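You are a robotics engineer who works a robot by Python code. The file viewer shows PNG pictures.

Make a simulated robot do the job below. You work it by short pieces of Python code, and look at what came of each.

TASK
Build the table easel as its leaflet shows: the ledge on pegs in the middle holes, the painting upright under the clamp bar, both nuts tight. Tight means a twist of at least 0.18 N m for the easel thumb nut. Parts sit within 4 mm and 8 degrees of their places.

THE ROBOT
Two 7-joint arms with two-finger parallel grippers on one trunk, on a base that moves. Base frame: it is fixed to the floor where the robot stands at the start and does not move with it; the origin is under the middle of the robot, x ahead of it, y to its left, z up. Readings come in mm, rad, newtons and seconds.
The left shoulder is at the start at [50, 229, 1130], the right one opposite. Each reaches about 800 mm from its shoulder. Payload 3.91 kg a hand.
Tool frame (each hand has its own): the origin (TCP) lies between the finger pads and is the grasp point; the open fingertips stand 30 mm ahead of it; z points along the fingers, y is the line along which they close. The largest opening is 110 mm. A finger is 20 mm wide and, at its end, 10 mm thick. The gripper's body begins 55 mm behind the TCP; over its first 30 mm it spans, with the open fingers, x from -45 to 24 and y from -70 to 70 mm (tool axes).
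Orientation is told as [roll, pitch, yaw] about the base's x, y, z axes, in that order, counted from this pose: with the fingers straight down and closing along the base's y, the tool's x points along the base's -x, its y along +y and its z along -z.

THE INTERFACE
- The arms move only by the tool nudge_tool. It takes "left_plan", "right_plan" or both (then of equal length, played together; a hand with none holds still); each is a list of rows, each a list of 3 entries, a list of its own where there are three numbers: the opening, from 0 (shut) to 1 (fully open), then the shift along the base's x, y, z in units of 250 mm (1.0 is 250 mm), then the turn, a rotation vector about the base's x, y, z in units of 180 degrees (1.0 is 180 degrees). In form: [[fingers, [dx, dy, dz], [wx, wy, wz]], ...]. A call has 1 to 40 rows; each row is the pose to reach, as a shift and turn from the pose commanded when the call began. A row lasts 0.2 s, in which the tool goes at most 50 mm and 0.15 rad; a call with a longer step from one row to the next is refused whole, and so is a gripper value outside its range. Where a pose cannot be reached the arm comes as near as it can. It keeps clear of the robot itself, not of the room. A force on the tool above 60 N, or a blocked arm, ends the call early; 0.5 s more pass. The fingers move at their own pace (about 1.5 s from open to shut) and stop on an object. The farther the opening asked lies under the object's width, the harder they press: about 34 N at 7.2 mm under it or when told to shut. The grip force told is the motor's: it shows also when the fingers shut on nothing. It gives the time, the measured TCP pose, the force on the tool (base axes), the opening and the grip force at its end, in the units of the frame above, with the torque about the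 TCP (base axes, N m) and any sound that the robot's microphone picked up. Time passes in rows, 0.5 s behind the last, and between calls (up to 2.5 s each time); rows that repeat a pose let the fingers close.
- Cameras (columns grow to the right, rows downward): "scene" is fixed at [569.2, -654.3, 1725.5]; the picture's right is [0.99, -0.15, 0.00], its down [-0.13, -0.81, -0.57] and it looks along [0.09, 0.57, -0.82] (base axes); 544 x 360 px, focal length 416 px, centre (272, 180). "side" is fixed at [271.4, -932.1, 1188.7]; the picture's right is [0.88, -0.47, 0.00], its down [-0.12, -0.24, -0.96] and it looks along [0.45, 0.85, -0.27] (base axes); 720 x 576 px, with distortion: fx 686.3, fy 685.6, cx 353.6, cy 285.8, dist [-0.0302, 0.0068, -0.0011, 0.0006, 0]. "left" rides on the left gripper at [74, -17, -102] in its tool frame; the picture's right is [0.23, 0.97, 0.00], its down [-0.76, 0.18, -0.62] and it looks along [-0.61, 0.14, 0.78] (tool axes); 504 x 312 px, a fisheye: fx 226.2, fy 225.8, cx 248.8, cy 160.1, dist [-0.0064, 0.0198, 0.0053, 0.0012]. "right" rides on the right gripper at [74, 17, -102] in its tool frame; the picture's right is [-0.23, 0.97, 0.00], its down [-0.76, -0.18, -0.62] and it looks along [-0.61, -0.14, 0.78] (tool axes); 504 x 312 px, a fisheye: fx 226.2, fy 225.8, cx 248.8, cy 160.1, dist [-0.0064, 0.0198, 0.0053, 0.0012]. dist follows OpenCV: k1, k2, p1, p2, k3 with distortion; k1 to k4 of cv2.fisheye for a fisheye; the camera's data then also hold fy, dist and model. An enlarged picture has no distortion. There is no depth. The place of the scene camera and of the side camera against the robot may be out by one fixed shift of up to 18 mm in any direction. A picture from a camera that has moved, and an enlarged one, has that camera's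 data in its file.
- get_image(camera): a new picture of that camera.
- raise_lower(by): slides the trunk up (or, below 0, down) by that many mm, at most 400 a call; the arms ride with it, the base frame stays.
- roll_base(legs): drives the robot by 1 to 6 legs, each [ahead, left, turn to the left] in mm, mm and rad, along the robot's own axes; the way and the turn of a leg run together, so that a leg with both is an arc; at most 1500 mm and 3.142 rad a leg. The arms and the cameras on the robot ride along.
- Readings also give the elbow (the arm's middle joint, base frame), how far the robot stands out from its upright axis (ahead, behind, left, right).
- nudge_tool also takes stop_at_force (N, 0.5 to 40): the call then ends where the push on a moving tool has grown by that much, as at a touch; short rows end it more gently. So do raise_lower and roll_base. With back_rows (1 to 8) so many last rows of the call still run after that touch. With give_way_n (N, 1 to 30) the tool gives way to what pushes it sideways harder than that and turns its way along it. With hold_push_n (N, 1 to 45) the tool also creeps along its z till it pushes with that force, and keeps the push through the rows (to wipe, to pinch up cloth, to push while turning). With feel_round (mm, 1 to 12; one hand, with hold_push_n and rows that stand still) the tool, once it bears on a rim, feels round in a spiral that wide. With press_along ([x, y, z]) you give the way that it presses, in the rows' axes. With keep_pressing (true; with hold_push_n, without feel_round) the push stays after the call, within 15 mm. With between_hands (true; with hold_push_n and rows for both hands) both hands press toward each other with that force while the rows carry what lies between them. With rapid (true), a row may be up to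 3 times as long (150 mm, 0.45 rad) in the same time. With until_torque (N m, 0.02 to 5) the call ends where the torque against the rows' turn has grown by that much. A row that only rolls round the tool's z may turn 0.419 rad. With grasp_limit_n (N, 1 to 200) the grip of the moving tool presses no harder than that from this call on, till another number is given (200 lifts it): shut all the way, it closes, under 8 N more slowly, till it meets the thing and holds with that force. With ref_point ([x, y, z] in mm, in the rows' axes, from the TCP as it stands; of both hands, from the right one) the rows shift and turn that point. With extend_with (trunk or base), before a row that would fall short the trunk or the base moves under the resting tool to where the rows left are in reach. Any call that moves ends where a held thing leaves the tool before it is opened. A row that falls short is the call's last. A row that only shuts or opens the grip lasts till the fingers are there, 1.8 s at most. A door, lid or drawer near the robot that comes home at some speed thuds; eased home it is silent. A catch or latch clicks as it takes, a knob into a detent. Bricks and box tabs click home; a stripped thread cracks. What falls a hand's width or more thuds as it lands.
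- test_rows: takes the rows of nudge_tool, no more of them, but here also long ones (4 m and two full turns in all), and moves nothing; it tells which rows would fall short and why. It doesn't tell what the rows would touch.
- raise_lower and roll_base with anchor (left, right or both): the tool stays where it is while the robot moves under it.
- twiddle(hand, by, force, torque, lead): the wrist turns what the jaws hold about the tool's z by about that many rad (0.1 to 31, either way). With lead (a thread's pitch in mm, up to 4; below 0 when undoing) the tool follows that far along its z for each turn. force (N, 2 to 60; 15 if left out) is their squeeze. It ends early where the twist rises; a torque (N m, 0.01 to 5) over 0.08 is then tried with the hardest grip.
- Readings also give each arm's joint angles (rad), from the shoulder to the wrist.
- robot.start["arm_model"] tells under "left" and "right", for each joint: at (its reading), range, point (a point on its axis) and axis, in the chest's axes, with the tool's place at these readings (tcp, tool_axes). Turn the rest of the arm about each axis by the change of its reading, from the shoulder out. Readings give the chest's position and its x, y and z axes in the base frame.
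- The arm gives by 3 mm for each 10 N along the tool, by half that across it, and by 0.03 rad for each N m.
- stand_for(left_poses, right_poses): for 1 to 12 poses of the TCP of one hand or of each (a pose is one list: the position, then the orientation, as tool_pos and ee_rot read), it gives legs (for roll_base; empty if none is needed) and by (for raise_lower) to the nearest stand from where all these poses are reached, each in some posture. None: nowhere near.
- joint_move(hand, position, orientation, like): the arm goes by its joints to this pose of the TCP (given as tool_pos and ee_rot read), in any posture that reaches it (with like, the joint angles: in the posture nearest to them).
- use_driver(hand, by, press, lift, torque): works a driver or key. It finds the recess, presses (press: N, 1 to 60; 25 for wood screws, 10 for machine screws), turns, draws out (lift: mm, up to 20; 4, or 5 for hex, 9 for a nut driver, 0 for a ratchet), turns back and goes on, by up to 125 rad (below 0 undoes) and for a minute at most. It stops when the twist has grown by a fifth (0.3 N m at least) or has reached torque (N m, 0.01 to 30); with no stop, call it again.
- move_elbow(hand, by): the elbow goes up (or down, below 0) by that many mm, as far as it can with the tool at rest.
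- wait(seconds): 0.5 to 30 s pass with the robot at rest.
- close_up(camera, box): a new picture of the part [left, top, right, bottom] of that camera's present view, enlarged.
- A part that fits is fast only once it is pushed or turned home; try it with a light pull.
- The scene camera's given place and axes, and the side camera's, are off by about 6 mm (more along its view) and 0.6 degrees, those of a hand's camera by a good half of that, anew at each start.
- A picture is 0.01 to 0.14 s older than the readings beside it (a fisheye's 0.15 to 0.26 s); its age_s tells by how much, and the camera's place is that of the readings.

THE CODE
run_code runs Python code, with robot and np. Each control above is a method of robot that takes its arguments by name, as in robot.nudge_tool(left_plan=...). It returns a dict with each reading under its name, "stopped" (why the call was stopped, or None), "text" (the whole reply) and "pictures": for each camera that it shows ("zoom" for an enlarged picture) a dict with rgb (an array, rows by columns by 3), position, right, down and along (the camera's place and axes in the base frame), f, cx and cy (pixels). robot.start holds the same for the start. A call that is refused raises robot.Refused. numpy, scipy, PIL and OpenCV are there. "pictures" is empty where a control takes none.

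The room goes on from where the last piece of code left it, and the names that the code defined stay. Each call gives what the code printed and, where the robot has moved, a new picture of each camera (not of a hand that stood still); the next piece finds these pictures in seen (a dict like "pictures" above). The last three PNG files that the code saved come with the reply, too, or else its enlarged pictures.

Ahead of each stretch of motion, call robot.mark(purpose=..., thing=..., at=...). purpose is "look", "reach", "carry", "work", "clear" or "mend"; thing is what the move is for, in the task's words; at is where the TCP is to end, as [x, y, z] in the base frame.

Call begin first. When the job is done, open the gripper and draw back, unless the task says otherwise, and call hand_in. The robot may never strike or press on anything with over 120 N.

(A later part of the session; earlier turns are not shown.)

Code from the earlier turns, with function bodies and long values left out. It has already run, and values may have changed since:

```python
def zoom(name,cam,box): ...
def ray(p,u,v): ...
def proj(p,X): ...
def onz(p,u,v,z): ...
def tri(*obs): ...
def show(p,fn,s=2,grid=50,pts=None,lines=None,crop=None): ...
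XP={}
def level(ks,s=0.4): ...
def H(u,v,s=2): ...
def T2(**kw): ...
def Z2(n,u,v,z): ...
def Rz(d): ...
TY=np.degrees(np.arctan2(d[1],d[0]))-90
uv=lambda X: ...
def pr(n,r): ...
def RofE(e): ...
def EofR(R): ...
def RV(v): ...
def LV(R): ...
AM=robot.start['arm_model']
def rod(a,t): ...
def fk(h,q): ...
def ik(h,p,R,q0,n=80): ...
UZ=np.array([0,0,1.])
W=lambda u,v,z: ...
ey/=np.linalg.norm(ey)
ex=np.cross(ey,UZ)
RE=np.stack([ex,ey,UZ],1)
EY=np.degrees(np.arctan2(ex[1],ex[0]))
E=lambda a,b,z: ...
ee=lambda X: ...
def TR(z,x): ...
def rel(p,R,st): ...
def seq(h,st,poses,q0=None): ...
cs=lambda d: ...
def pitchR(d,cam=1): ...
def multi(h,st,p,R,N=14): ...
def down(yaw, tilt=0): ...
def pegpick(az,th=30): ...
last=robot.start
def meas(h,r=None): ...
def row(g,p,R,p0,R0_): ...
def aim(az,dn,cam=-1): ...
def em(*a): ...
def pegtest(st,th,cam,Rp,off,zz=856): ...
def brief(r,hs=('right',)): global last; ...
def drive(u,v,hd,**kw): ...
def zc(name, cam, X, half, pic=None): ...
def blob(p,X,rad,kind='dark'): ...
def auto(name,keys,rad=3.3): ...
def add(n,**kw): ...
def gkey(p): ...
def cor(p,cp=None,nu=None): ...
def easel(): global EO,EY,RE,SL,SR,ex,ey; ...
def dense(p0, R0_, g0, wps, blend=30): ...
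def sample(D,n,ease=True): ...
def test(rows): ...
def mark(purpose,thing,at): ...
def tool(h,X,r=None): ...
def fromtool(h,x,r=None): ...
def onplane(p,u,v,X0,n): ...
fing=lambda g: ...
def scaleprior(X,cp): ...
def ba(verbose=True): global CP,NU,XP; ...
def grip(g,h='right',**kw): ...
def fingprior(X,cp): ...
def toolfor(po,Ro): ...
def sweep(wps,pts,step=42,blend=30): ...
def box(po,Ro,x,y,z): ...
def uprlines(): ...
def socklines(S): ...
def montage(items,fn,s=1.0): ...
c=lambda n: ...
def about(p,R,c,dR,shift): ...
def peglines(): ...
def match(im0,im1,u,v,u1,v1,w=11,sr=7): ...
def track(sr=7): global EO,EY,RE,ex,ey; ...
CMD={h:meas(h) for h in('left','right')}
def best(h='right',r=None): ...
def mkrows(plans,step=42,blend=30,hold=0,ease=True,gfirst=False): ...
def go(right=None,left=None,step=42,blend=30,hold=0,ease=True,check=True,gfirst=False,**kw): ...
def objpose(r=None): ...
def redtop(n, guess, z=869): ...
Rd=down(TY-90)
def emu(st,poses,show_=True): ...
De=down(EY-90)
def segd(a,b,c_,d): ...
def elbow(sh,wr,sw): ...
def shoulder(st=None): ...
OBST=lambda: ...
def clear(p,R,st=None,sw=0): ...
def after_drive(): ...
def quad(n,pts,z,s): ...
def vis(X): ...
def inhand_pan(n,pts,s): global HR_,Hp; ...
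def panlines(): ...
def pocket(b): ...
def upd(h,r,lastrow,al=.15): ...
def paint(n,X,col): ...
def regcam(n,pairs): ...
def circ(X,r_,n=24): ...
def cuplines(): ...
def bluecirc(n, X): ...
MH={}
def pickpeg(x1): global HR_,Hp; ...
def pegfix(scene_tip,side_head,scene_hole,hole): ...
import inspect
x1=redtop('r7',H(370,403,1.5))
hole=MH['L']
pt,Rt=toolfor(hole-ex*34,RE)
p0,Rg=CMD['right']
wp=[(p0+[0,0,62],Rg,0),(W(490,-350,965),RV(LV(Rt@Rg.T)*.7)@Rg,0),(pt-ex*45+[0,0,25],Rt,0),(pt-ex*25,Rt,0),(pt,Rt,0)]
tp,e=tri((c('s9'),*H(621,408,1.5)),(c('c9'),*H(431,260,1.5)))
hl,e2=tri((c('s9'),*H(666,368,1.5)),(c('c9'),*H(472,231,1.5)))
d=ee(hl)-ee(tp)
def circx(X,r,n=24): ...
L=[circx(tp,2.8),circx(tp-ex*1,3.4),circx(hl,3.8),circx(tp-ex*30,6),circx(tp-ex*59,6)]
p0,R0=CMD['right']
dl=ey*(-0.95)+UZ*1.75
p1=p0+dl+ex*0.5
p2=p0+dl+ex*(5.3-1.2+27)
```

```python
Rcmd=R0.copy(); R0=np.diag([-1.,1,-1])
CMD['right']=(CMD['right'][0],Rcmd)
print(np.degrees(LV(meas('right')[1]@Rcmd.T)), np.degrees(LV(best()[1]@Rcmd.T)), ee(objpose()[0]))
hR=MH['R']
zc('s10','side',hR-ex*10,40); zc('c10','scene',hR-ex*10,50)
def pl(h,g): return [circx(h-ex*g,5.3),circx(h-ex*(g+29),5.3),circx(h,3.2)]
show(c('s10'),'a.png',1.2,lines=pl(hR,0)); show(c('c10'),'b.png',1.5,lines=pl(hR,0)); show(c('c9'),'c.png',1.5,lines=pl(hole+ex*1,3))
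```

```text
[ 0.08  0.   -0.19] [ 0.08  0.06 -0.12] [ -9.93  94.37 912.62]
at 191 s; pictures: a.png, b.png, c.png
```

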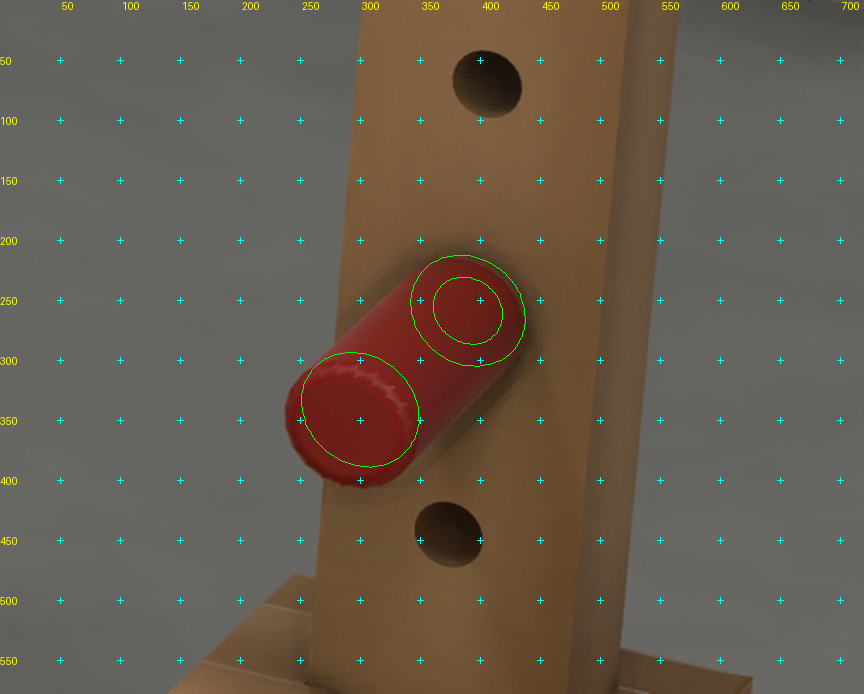

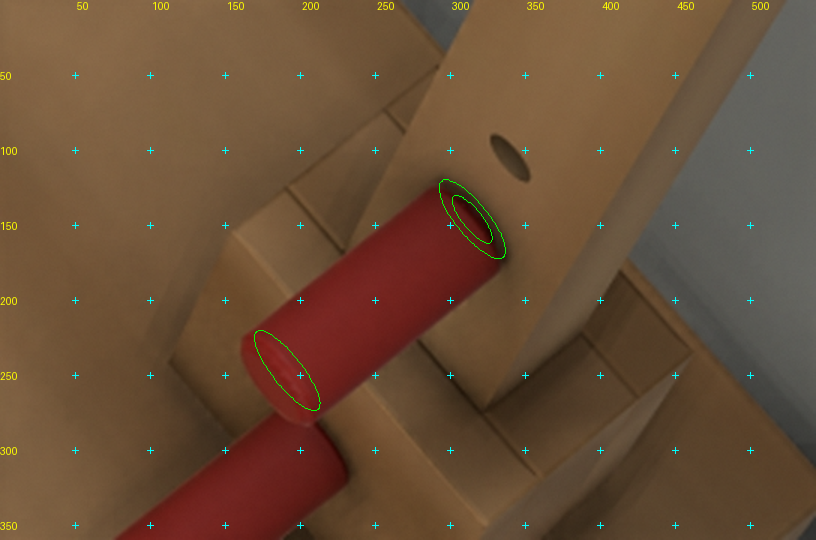

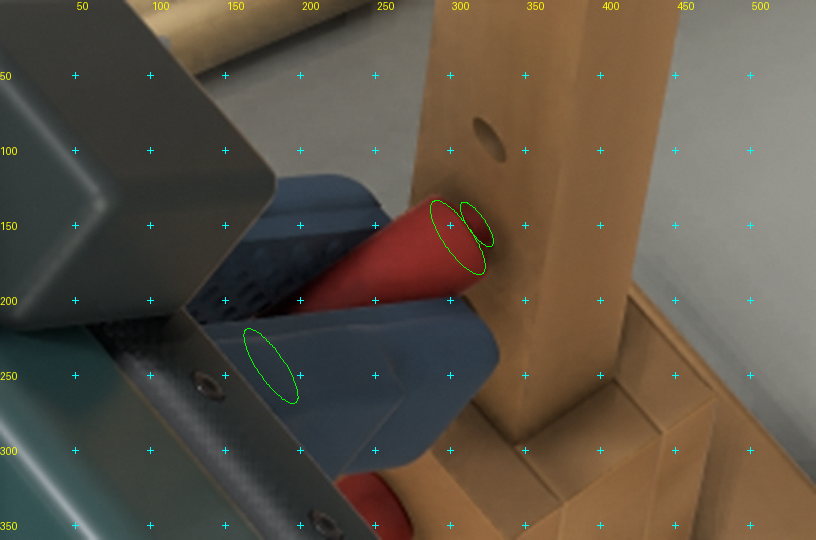

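```python
p0,Rc=CMD['right']
r=go(right=[(p0+ex*2.6,Rc,0)],step=1.3,blend=0.5,ease=False,stop_at_force=4)
zc('c9','scene',hole-ex*10,50)
show(c('c9'),'c.png',1.5,lines=pl(hole+ex*1,0.5))
```

```text
3 rows
right p [ 682.3 -258.3  924. ] uv [ 583.94 -437.34  924.  ] E [-39.8   94.48 924.  ] rot [ -0.11 -45.09  27.85] F [-0.1, 0.2, -0.6] T [0.0, 0.0, -0.01] gap 10.1 grip 34.2
   q [1.588, 1.183, -1.845, 2.215, -2.45, 0.915, -1.979] elbow uv [ 286.96 -705.83 1124.4 ]
   stopped: None | t 191.4 chest [155.7, -161.8, 1126.8]
   > right joints allow a turn about the tool's z of: [6.283, -1.396]
   > stops so far: 1
   meas-cmd (E axes) [ 0.23  0.13 -1.01] [ 0.1  -0.03 -0.14]
at 192 s; pictures: scene, side, c.png
```

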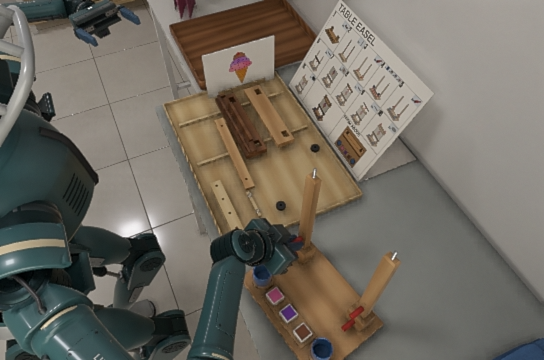

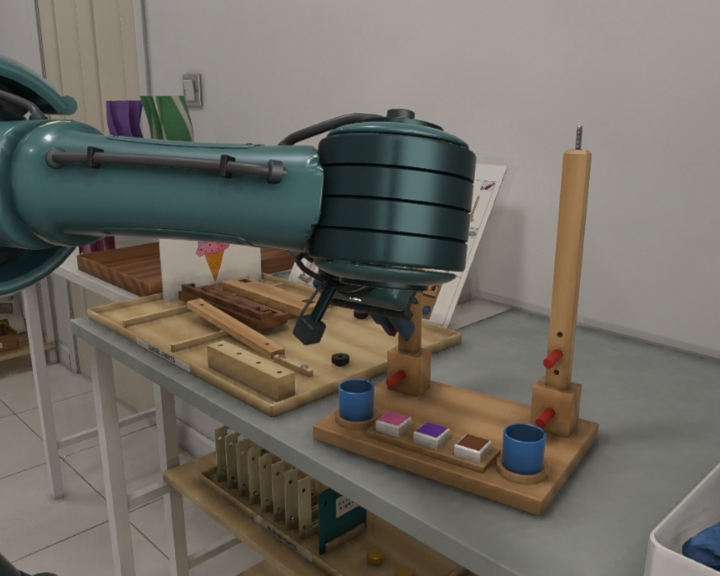

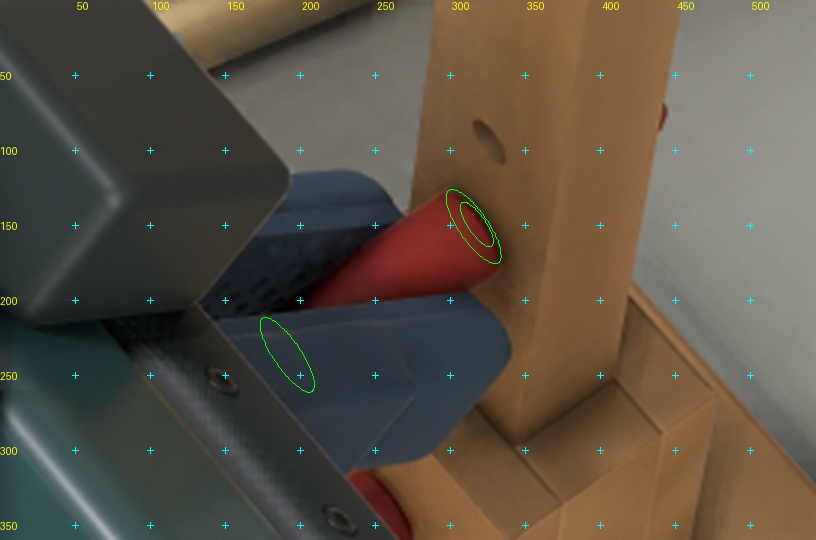

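```python
zc('c11','scene',W(660,10,830),130); zc('s11','side',W(650,10,830),130)
show(c('c11'),'a.png',2); show(c('s11'),'b.png',1.5)
print({k:uv(v) for k,v in XP.items()} if isinstance(XP,dict) else XP)
```

```text
{'A0': array([503.7 , 154.56, 833.57]), 'A1': array([503.68, 110.53, 833.64]), 'A2': array([503.7 ,  88.57, 833.65]), 'A3': array([503.63,  66.59, 833.56]), 'B0': array([555.75, 154.52, 833.69]), 'B1': array([555.69, 110.56, 833.58]), 'B2': array([555.69,  88.58, 833.58]), 'B3': array([555.71,  66.5 , 833.61]), 'T1': array([595.6 ,  15.23, 838.36]), 'T2': array([ 590.24, -173.69,  820.22]), 'W1': array([ 578.78, -223.08,  816.65]), 'W2': array([ 578.22, -274.64,  816.62]), 'N1': array([ 637.75, -284.45,  818.8 ]), 'P1': array([ 507.8 , -309.18,  868.51]), 'P2': array([ 507.93, -264.17,  868.61]), 'P3': array([ 507.93, -219.17,  868.43]), 'P4': array([ 508.06, -174.15,  868.64]), 'bFL': array([ 468.05, -421.29,  817.67]), 'bFR': array([ 523.47, -683.69,  817.8 ]), 'bBR': array([ 707.42, -644.58,  818.24]), 'bBL': array([ 652.69, -382.93,  817.87]), 'SLbl': array([ 626.8 , -415.27,  871.5 ]), 'SLbr': array([ 631.79, -439.17,  871.34]), 'SLfr': array([ 616.7 , -442.33,  871.41]), 'SLfl': array([ 611.61, -418.45,  871.48]), 'SRbl': array([ 665.82, -601.3 ,  871.39]), 'SRbr': array([ 670.63, -624.76,  871.55]), 'SRfr': array([ 655.47, -628.32,  871.45]), 'SRfl': array([ 650.29, -604.74,  871.49]), 'HL': array([ 604.87, -432.17,  845.92]), 'HR': array([ 643.66, -617.99,  845.81]), 'F1bl': array([ 531.2 , -479.65,  826.1 ]), 'F1br': array([ 537.7 , -510.32,  826.09]), 'F1fl': array([ 500.39, -486.41,  825.79]), 'F2bl': array([ 540.84, -526.61,  826.15]), 'F2br': array([ 547.39, -557.25,  826.08]), 'F2fl': array([ 510.3 , -533.36,  826.24]), 'F3bl': array([ 550.82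, -573.28,  826.02]), 'F3br': array([ 557.27, -604.14,  826.11]), 'F3fl': array([ 519.95, -580.11,  826.35]), 'F3fr': array([ 526.47, -611.48,  826.17]), 'CLc': array([748.57, 105.18, 834.03]), 'CRc': array([747.81, -85.21, 834.02]), 'brown': array([815.18, -24.02, 824.73]), 'purple': array([ 707.66, -236.61,  824.44]), 'pink': array([ 707.27, -298.81,  824.69]), 'cup1': array([ 787.22, -200.32,  849.07]), 'cup2': array([ 786.92, -284.97,  848.64])}
at 192 s; pictures: a.png, b.png
```

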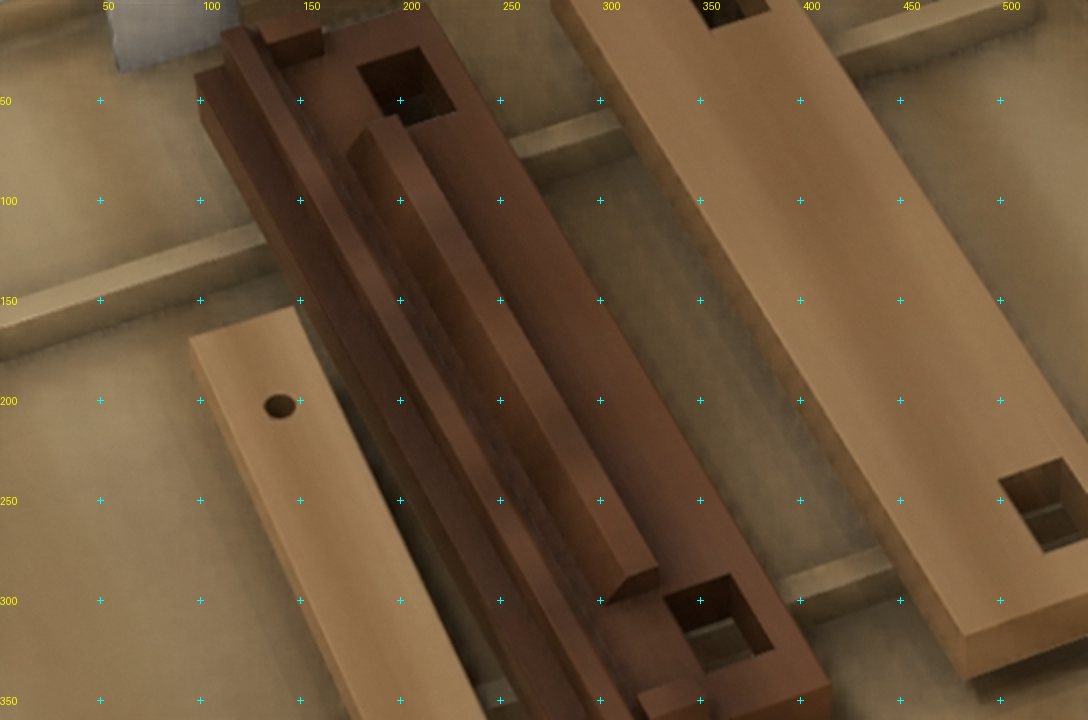

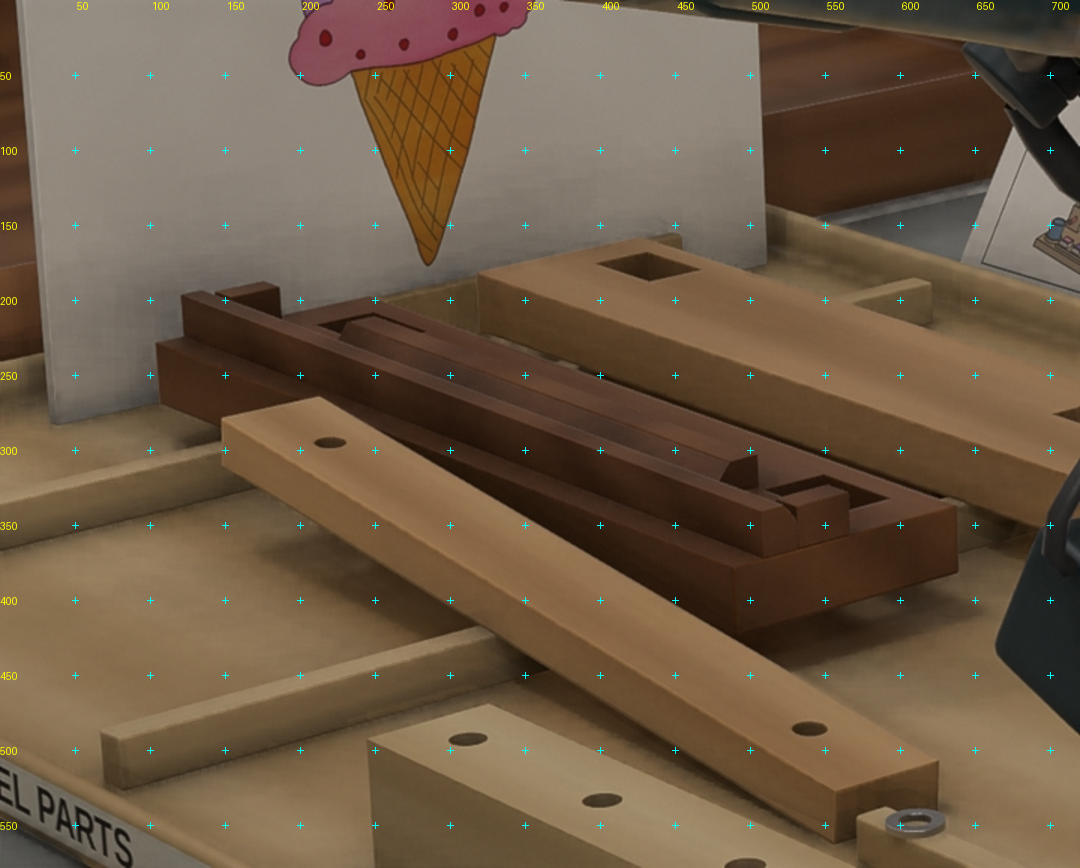

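```python
zc('cA','scene',W(650,-85,830),70); zc('sA','side',W(650,-95,830),55)
zc('cB','scene',W(650,95,830),80); zc('sB','side',W(635,85,835),65)
show(c('cA'),'a.png',2); show(c('sA'),'b.png',1.5); show(c('cB'),'c.png',2)
```

```text
at 192 s; pictures: a.png, b.png, c.png
```

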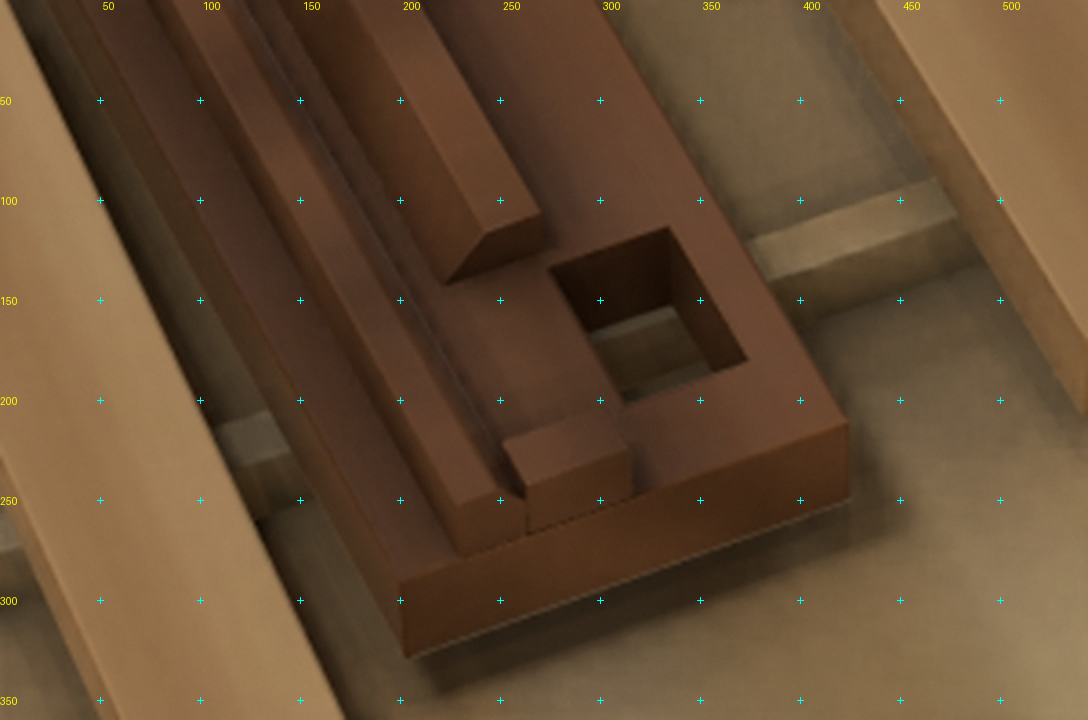

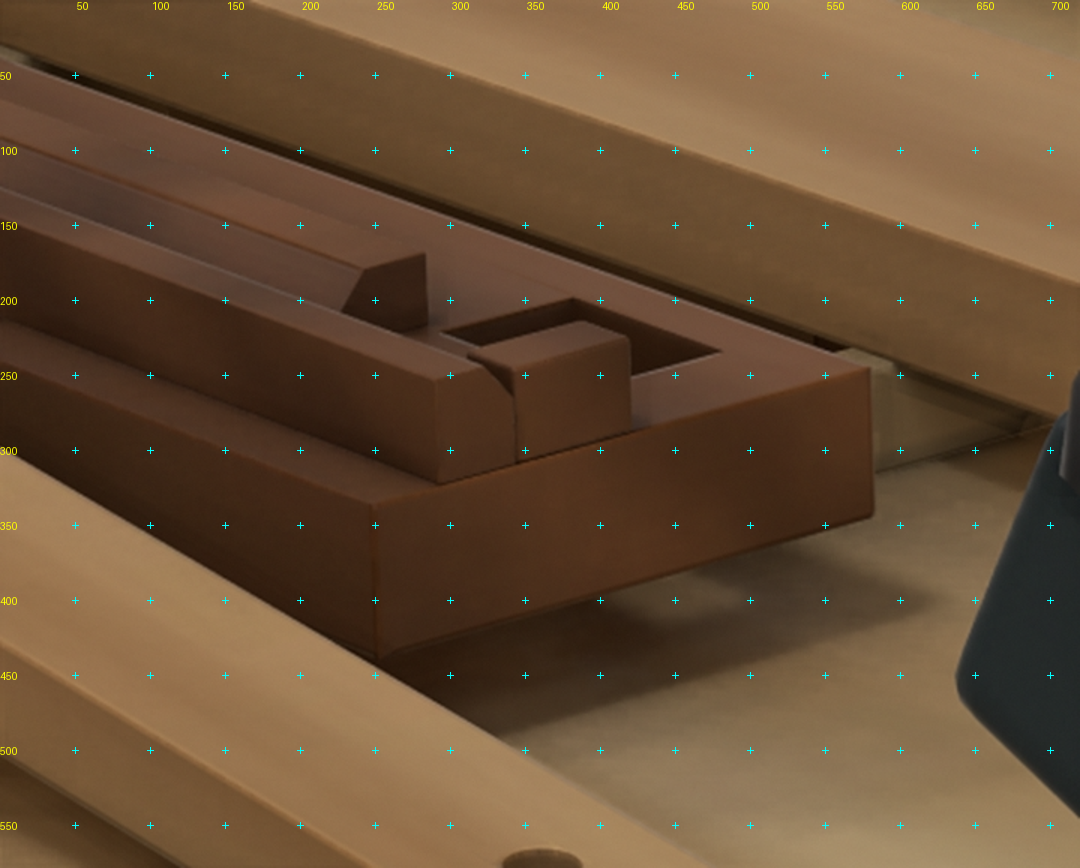

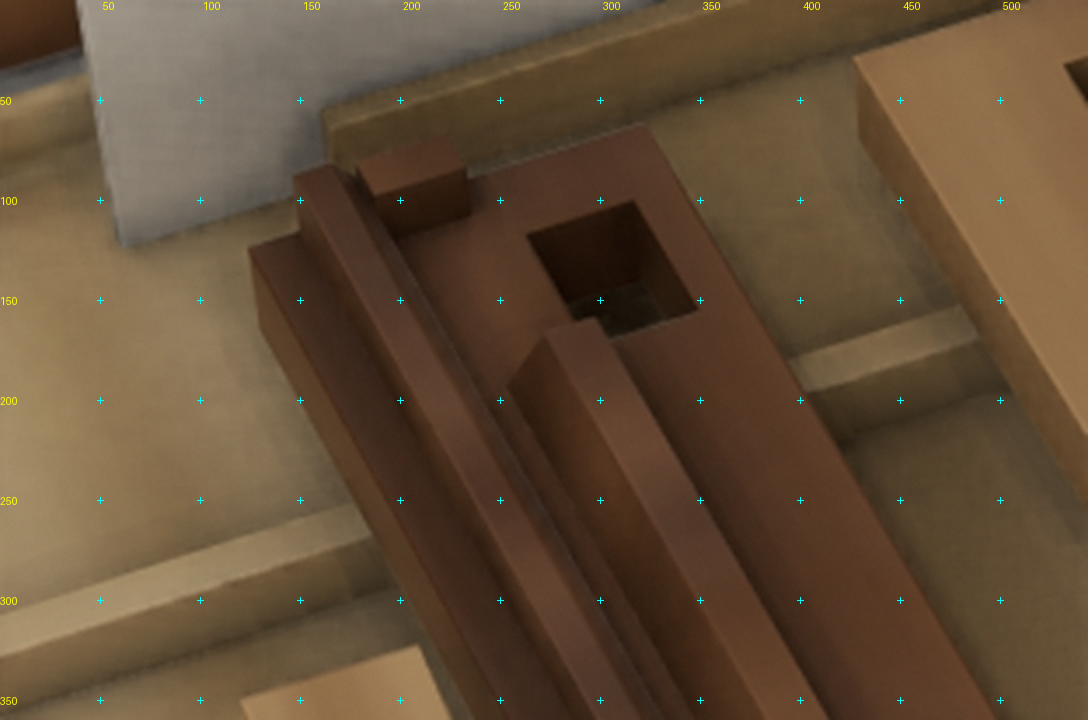

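```python
show(c('sB'),'a.png',1.5)
```

```text
at 192 s; pictures: a.png
```

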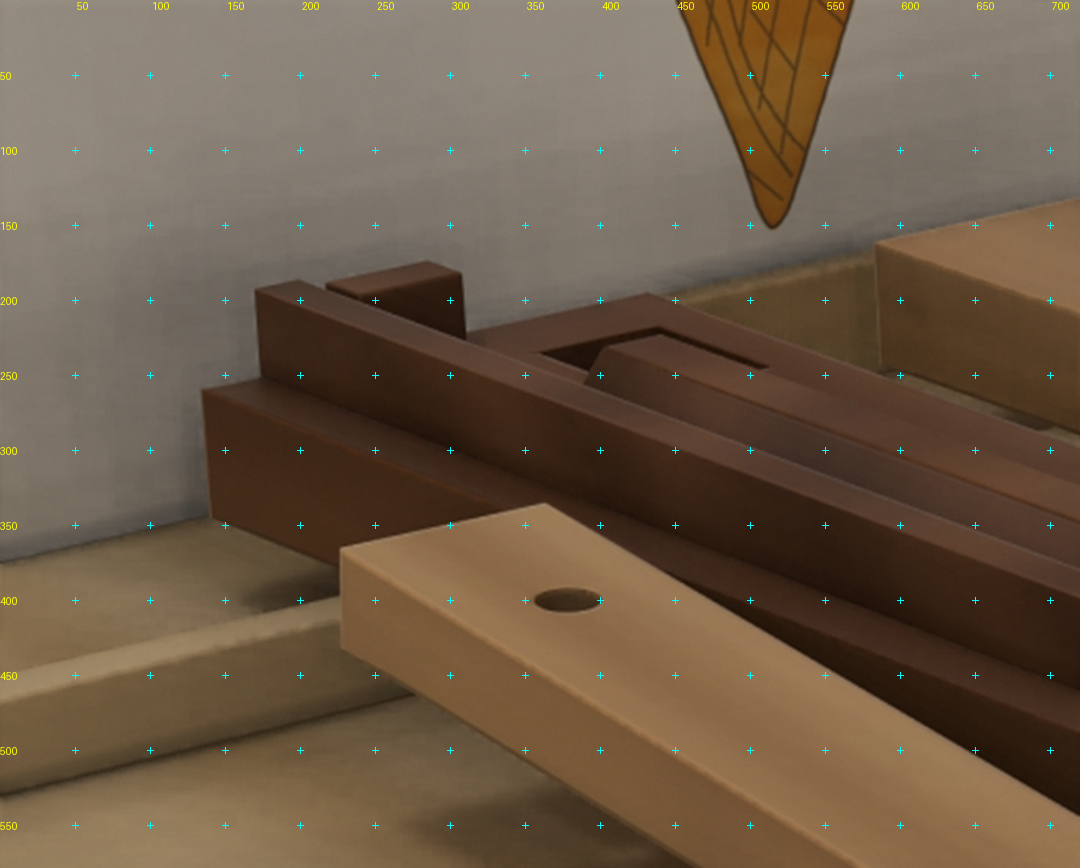

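```python
A_={'FRt':((397,582),(374,504)),'BRt':((848,420),(870,367)),'FRb':((406,658),(378,660)),'BRb':((851,500),(873,514)),
'flipFt':((454,503),(435,378)),'flipBt':((495,487),(479,366)),'flipFb':((460,558),(438,484)),'flipBb':((527,535),(517,464)),
'stopFo':((524,486),(512,367)),'stopBo':((628,448),(629,336)),'stopFi':((502,440),(468,353)),'stopBi':((605,404),(582,321)),
'blipFt':((485,231),(364,269)),'blipBt':((541,211),(425,253)),'blipBb':((545,252),(427,327)),
'hFi':((548,268),(441,333)),'hBi':((668,226),(572,297)),'hBo':((749,359),(723,352))}
LP={}
for k,(a,b) in A_.items():
    X,e=tri((c('cA'),*H(*a,2)),(c('sA'),*H(*b,1.5))); LP[k]=X; print(k,uv(X),e)
print('blipFb',uv(onz(c('cA'),*H(443,285,2),834)))
B_={'FLt':((249,248),(202,390)),'BLt':((645,124),(647,293)),'FLb':((259,328),(211,517)),'flipFtL':((293,175),(255,290)),'flipBtL':((332,164),(299,280)),
'stopBiL':((467,167),(462,272)),'stopBoL':((448,136),(428,261)),'blipFtL':((547,331),(605,346)),'blipBtL':((597,317),(661,335)),'hFoL':((527,235),(537,353)),'hBoL':((635,201),(660,326)),'hBiL':((699,309),(770,368)),
'tbF':((241,697),(340,548)),'tbB':((418,645),(545,503)),'cbF':((853,57),(875,242))}
for k,(a,b) in B_.items():
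    X,e=tri((c('cB'),*H(*a,2)),(c('sB'),*H(*b,1.5))); LP[k]=X; print(k,uv(X),e)
```

```text
FRt [ 617.36 -112.07  833.8 ] [0.2, 0.2]
BRt [ 679.36 -111.73  833.72] [0.0, 0.0]
FRb [ 617.93 -111.23  817.33] [0.0, 0.0]
BRb [ 679.4  -111.88  818.04] [0.2, 0.2]
flipFt [ 625.65 -111.62  844.67] [0.1, 0.1]
flipBt [ 631.29 -111.26  844.53] [0.0, 0.0]
flipFb [ 625.86 -111.47  833.64] [0.1, 0.1]
flipBb [ 635.03 -111.78  833.69] [0.0, 0.0]
stopFo [ 634.8  -112.    843.79] [0.1, 0.1]
stopBo [ 649.09 -111.95  843.82] [0.0, 0.0]
stopFi [ 635.53 -103.64  843.16] [0.1, 0.1]
stopBi [ 649.46 -103.87  843.42] [0.0, 0.0]
blipFt [647.77 -69.68 841.45] [0.0, 0.0]
blipBt [655.58 -69.52 841.41] [0.1, 0.1]
blipBb [655.71 -69.46 833.4 ] [0.2, 0.2]
hFi [655.02 -72.47 833.66] [0.0, 0.0]
hBi [671.78 -72.49 833.8 ] [0.1, 0.1]
hBo [672.18 -97.03 833.48] [0.1, 0.1]
blipFb [641.6  -69.74 834.  ]
FLt [617.86 131.65 833.55] [0.1, 0.1]
BLt [679.48 131.48 833.71] [0.2, 0.2]
FLb [617.72 131.63 817.75] [0.0, 0.0]
flipFtL [625.92 131.84 844.38] [0.1, 0.1]
flipBtL [631.73 131.47 844.57] [0.2, 0.2]
stopBiL [649.37 123.66 843.72] [0.2, 0.2]
stopBoL [649.19 130.96 843.66] [0.3, 0.3]
blipFtL [648.08  89.93 841.57] [0.3, 0.3]
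blipBtL [655.6   89.63 841.51] [0.3, 0.3]
hFoL [655.19 117.27 833.69] [0.3, 0.3]
hBoL [672.05 116.88 833.91] [0.1, 0.1]
hBiL [672.16  92.81 833.51] [0.1, 0.1]
tbF [583.87  42.19 840.65] [0.2, 0.2]
tbB [609.46  41.03 840.79] [0.2, 0.2]
cbF [712.58 131.47 833.98] [0.1, 0.1]
at 192 s; pictures: none, as the robot has not moved
```

```python
print(last['text'])
print([ (AM['right']['range'][i]) for i in range(7)] if 'range' in AM['right'] else AM['right'].keys())
LB=down(TY-270); EB=down(EY-270)
tasks={'ledge pick B':[(W(640.7,10,864.5),LB)],
'top B':[(E(-23,0,1205),EB)],'low B':[(E(-23,0,963),EB)],
'paint':[(W(721,170,975),down(TY-180))],'paintA':[(W(721,170,975),down(TY))],'clamp':[(W(739,10,850),LB)],'Rstud':[(E(0,-95,1185),De)],'N2':[(W(803,-150,840),Rd)]}
for st in [(205,31,18,0),(215,-10,24,0),(205,0,24,0),(205,0,24,80)]:
    sh=shoulder(st); print(st,uv(sh),{k:round(np.linalg.norm(v[0][0]-v[0][1][:,2]*190-sh)) for k,v in tasks.items()})
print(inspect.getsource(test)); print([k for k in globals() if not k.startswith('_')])
```

```text
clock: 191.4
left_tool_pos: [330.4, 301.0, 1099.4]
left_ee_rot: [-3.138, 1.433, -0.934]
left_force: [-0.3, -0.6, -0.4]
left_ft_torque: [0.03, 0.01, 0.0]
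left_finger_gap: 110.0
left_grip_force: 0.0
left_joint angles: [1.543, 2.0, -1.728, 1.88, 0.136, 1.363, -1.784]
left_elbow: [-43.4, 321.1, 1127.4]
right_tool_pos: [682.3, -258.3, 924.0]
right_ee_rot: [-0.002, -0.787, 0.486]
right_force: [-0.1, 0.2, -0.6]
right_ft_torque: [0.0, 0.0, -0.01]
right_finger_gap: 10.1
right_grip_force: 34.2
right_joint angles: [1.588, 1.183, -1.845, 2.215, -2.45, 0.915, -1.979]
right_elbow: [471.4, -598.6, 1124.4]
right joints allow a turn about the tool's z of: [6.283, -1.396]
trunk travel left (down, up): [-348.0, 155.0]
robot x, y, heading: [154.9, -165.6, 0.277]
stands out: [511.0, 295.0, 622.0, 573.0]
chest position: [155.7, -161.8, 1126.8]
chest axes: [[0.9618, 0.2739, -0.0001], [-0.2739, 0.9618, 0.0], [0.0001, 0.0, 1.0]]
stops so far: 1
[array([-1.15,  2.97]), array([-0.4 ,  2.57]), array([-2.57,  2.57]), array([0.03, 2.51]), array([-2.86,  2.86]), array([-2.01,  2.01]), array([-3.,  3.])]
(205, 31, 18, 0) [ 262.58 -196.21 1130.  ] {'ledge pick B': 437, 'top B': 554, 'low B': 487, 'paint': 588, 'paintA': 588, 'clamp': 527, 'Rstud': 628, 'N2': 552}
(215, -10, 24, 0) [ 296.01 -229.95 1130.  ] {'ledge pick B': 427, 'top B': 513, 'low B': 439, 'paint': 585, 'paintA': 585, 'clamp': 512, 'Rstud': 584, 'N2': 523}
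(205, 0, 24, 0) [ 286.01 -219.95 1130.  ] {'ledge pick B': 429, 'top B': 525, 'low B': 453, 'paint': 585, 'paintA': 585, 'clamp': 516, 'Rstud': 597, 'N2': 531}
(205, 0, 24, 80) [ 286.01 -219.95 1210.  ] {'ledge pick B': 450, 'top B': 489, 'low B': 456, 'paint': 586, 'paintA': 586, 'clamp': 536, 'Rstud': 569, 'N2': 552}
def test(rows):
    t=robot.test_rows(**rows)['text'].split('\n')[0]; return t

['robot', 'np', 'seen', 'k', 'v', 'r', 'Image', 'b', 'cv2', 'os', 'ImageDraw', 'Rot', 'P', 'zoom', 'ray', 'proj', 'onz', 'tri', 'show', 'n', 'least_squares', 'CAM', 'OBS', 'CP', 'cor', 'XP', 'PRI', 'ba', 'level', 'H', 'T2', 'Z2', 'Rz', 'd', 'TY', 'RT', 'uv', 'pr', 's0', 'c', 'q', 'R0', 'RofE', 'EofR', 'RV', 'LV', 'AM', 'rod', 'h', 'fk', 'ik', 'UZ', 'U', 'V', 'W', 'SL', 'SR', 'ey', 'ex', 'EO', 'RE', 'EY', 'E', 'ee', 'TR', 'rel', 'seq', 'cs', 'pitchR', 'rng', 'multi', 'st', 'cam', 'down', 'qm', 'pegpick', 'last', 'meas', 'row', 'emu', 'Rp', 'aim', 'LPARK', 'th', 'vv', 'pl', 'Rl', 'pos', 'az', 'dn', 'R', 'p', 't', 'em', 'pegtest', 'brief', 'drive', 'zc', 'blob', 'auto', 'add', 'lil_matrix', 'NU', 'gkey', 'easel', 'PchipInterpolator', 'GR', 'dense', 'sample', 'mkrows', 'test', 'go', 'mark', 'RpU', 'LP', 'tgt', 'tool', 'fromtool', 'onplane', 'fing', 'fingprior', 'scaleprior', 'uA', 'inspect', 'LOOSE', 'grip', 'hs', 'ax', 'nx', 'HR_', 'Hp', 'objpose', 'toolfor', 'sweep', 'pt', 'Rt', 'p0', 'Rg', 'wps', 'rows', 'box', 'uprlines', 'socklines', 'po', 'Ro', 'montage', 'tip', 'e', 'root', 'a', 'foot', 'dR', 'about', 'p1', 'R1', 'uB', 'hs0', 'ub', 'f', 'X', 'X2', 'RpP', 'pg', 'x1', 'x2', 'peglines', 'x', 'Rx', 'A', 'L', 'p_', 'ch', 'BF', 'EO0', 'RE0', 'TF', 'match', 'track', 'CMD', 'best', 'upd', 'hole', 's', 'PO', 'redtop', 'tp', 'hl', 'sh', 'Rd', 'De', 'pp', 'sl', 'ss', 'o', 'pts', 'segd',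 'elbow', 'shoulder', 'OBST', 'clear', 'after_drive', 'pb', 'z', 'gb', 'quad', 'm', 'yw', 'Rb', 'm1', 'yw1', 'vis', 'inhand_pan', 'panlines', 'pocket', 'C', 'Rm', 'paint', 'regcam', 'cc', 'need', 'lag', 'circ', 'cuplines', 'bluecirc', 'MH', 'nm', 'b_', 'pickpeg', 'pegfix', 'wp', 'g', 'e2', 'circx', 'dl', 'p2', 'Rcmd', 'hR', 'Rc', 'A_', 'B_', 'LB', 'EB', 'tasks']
at 192 s; pictures: none, as the robot has not moved
```

```python
p,R=best(); ctr=p-R[:,2]*100
zc('g1','scene',ctr,150); zc('g2','left',ctr,150); zc('g3','side',ctr,130)
L=box(p,R,(-45,24),(-70,70),(-85,-55))+[[p+R@[-60,y,z] for y,z in((-30,-85),(30,-85),(30,-150),(-30,-150),(-30,-85))]]+[[p+R@[96,y,z] for y,z in((0,-85),(35,-85),(35,-125),(0,-125),(0,-85))]]
show(c('g1'),'a.png',2,lines=L,grid=0); show(c('g2'),'b.png',1.6,lines=L,grid=0); show(c('g3'),'c.png',1.4,lines=L,grid=0)
```

```text
at 192 s; pictures: a.png, b.png, c.png
```

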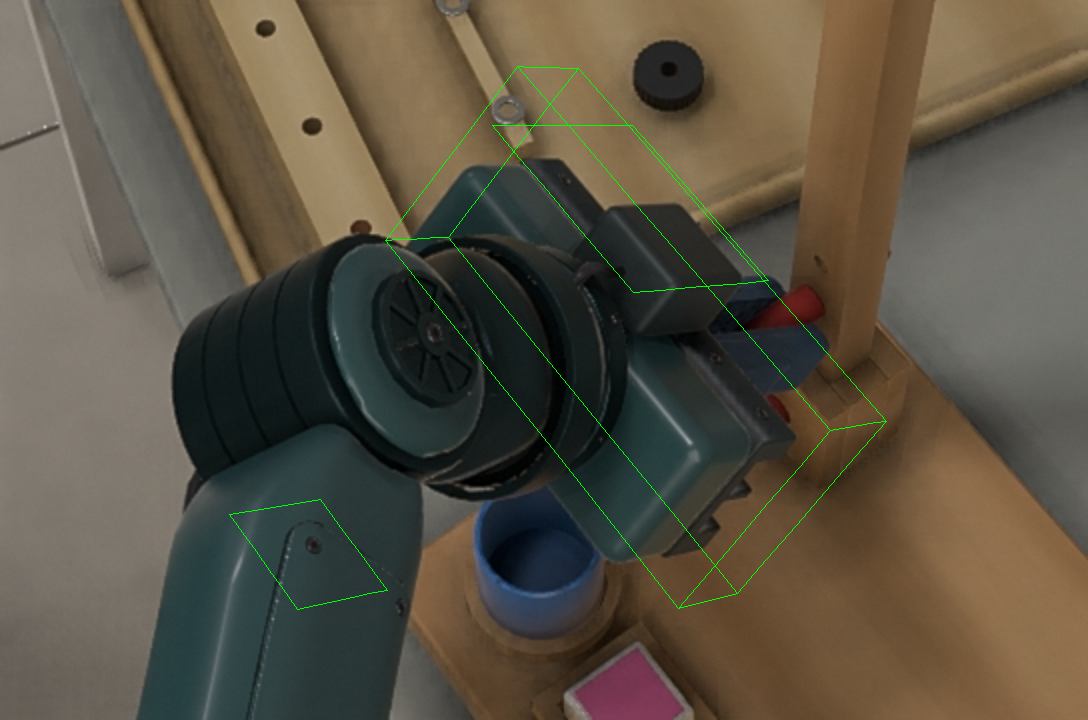

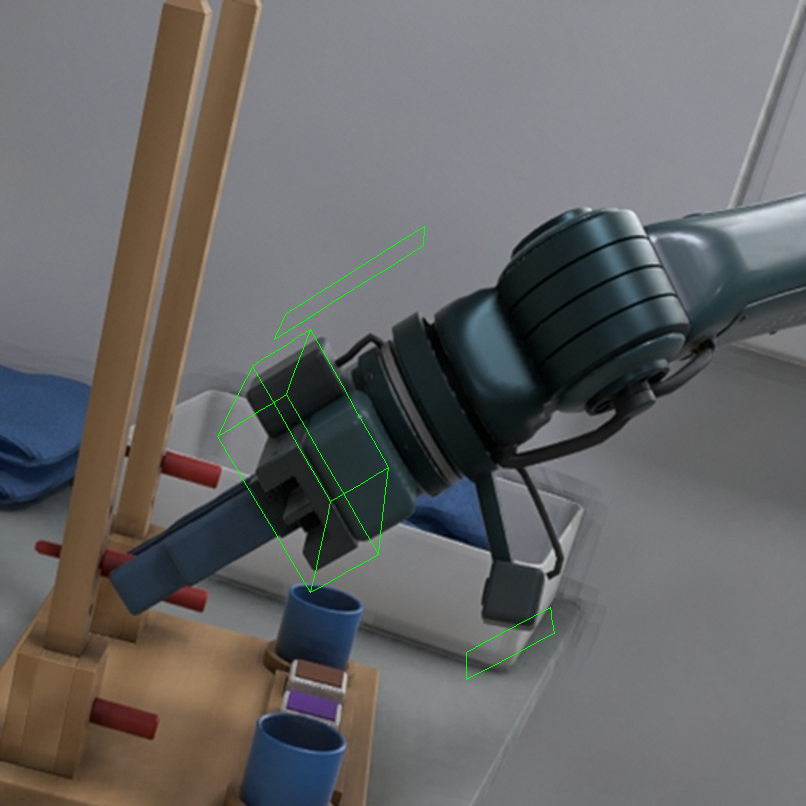

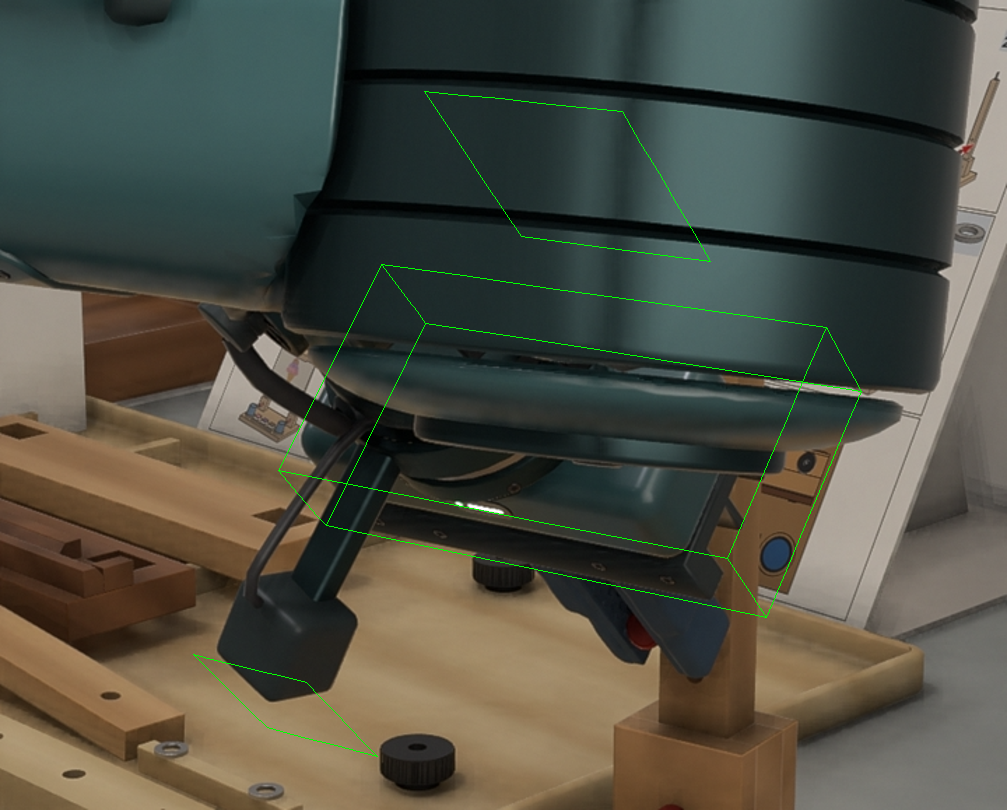

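```python
st=(205,10,21,0)
for nm,ps in {'ledge':[(W(640.7,-11,950),Rd),(W(640.7,-11,865),Rd)],'top':[(W(560,-300,1205),Rd),(E(-23,-21,1210),De),(E(-23,-21,1100),De),(E(-23,-21,964),De)],
  'paint':[(W(640,-11,1050),Rd),(W(700,170,1020),down(TY-180)),(W(700,170,972),down(TY-180))],'paintA':[(W(640,-11,1050),Rd),(W(700,170,1020),down(TY)),(W(700,170,972),down(TY))],
  'clamp':[(W(739,10,900),Rd),(W(739,10,848),Rd)]}.items():
    print(nm,emu(st,ps),[clear(p,R,st) for p,R in ps])
st2=(205,10,21,120)
print(emu(st2,[(E(-23,-21,1210),De),(E(0,-95,1200),De),(E(0,-95,1165),De)]))
```

```text
ledge every row is in reach [(61, 419), (64, 425)]
top right  row 2 (row 2: joint 1, 6 at its end ; short by 176.0 mm and 0.14 rad [(192, 399), (184, 553), (104, 509), (25, 483)]
paint right  row 2, 3 (row 2: joint 7 at its end ; short by 74.0 mm and 1.815 rad [(71, 432), (270, 579), (264, 574)]
paintA every row is in reach [(71, 432), (270, 579), (264, 574)]
clamp every row is in reach [(113, 517), (118, 524)]
every row is in reach
at 192 s; pictures: scene, side
```

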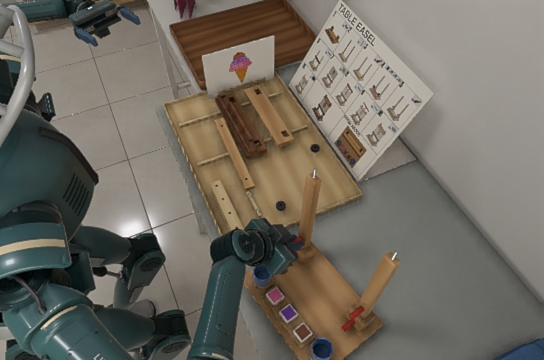

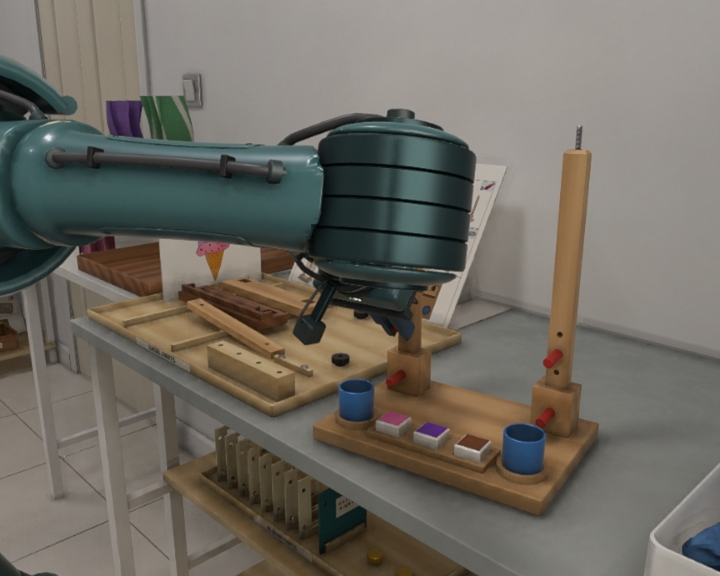

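```python
for dz in (90,130):
  st=(205,10,21,dz); print(st)
  for nm,ps in {'ledge':[(W(640.7,-11,950),Rd),(W(640.7,-11,865),Rd)],'top':[(W(640,-11,1000),Rd),(W(600,-200,1215),Rd),(E(-23,-21,1215),De),(E(-23,-21,1100),De),(E(-23,-21,964),De)],
  'paintA':[(W(640,-11,1050),Rd),(W(700,170,1020),down(TY)),(W(720,170,972),down(TY)),(W(700,170,1050),down(TY)),(W(560,-200,1150),down(TY-50)),(E(-80,0,1150),De),(E(-25,0,1125),De),(E(-25,0,1100),De)],
  'clamp':[(W(739,10,900),Rd),(W(739,10,848),Rd),(W(600,-200,1215),Rd),(E(-10,0,1215),De),(E(-10,0,1120),De)],
  'nuts':[(W(803,-150,838),Rd),(W(579,-275,840),Rd),(W(600,-200,1215),Rd),(E(0,95,1200),De),(E(0,95,1165),De),(E(0,-95,1200),De),(E(0,-95,1165),De)]}.items():
    print(nm,emu(st,ps),[clear(p,R,st) for p,R in ps])
```

```text
(205, 10, 21, 90)
ledge every row is in reach [(67, 426), (77, 450)]
top every row is in reach [(70, 419), (160, 375), (208, 517), (104, 488), (25, 487)]
paintA every row is in reach [(81, 419), (268, 573), (285, 591), (272, 574), (154, 310), (171, 451), (134, 474), (115, 470)]
clamp every row is in reach [(125, 532), (139, 547), (160, 375), (200, 508), (127, 482)]
nuts every row is in reach [(74, 566), (84, 364), (160, 375), (174, 443), (143, 431), (174, 582), (143, 573)]
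(205, 10, 21, 130)
ledge every row is in reach [(76, 436), (86, 466)]
top every row is in reach [(80, 424), (174, 357), (209, 504), (104, 484), (25, 494)]
paintA every row is in reach [(91, 419), (275, 575), (297, 596), (276, 574), (165, 297), (171, 442), (135, 468), (115, 465)]
clamp every row is in reach [(136, 543), (154, 561), (174, 357), (206, 495), (129, 476)]
nuts every row is in reach [(93, 581), (86, 387), (174, 357), (178, 430), (146, 420), (178, 572), (146, 565)]
at 192 s; pictures: scene, side
```

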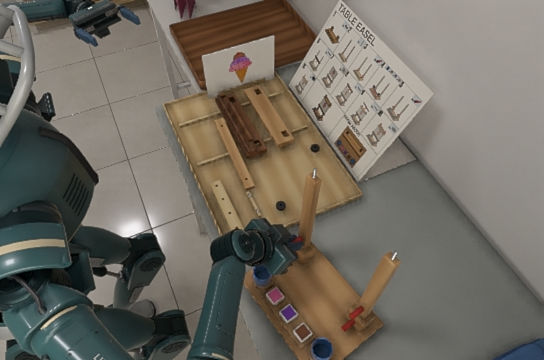

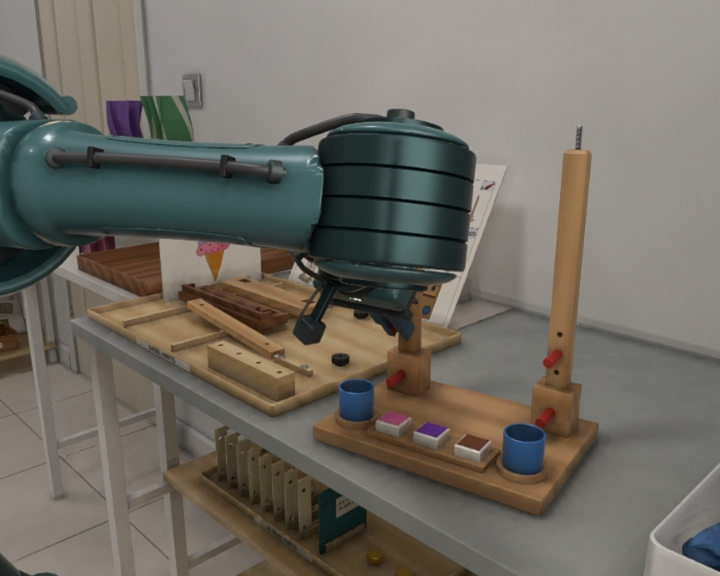

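```python
st=(205,10,21,0)
p0,Rc=CMD['right']
pr_,Rr_=rel(W(640.7,-11,945),Rd,st)
ch=np.array(last['chest position']); A=np.array(last['chest axes']).T
pe=ch+A@pr_; pe[2]=945; Re=A@Rr_
print(uv(pe))
mark('clear','peg',pe)
grip(0.25)
wp=[(p0-ex*45+[0,0,15],Rc,0.3),(W(505,-380,965),RV(LV(Re@Rc.T)*.45)@Rc,0.35),(pe,Re,0.35)]
print([clear(p,R) for p,R,g in wp])
r=go(right=wp)
```

```text
[ 536.84 -258.3   945.  ]
right p [ 682.4 -258.3  924. ] uv [ 584.03 -437.37  924.  ] E [-39.71  94.43 924.  ] rot [ -0.11 -45.09  27.85] F [-0.4, -0.7, 0.3] T [0.02, 0.03, 0.0] gap 27.1 grip 0.1
   q [1.588, 1.183, -1.845, 2.215, -2.45, 0.915, -1.979] elbow uv [ 286.96 -705.83 1124.4 ]
   stopped: None | t 192.1 chest [155.7, -161.8, 1126.7]
   > right joints allow a turn about the tool's z of: [6.283, -1.396]
   > stops so far: 1
[(167, 264), (160, 275), (83, 419)]
18 rows
right p [587.  -98.2 944.8] uv [ 536.76 -257.1   944.8 ] E [-49.74 280.53 944.8 ] rot [  0.11  -0.11 -79.07] F [0.3, 0.7, 0.3] T [-0.03, 0.0, -0.02] gap 38.3 grip 0.1
   q [1.525, 0.438, -1.489, 1.761, -1.6, 1.642, -0.164] elbow uv [ 440.66 -541.09 1116.8 ]
   stopped: None | t 196.1 chest [155.1, -162.4, 1125.6]
   > right joints allow a turn about the tool's z of: [3.142, -2.793]
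   > stops so far: 1
   meas-cmd (E axes) [-0.08  0.36 -0.55] [-0.13 -0.02 -0.06]
at 196 s; pictures: scene, right, side
```

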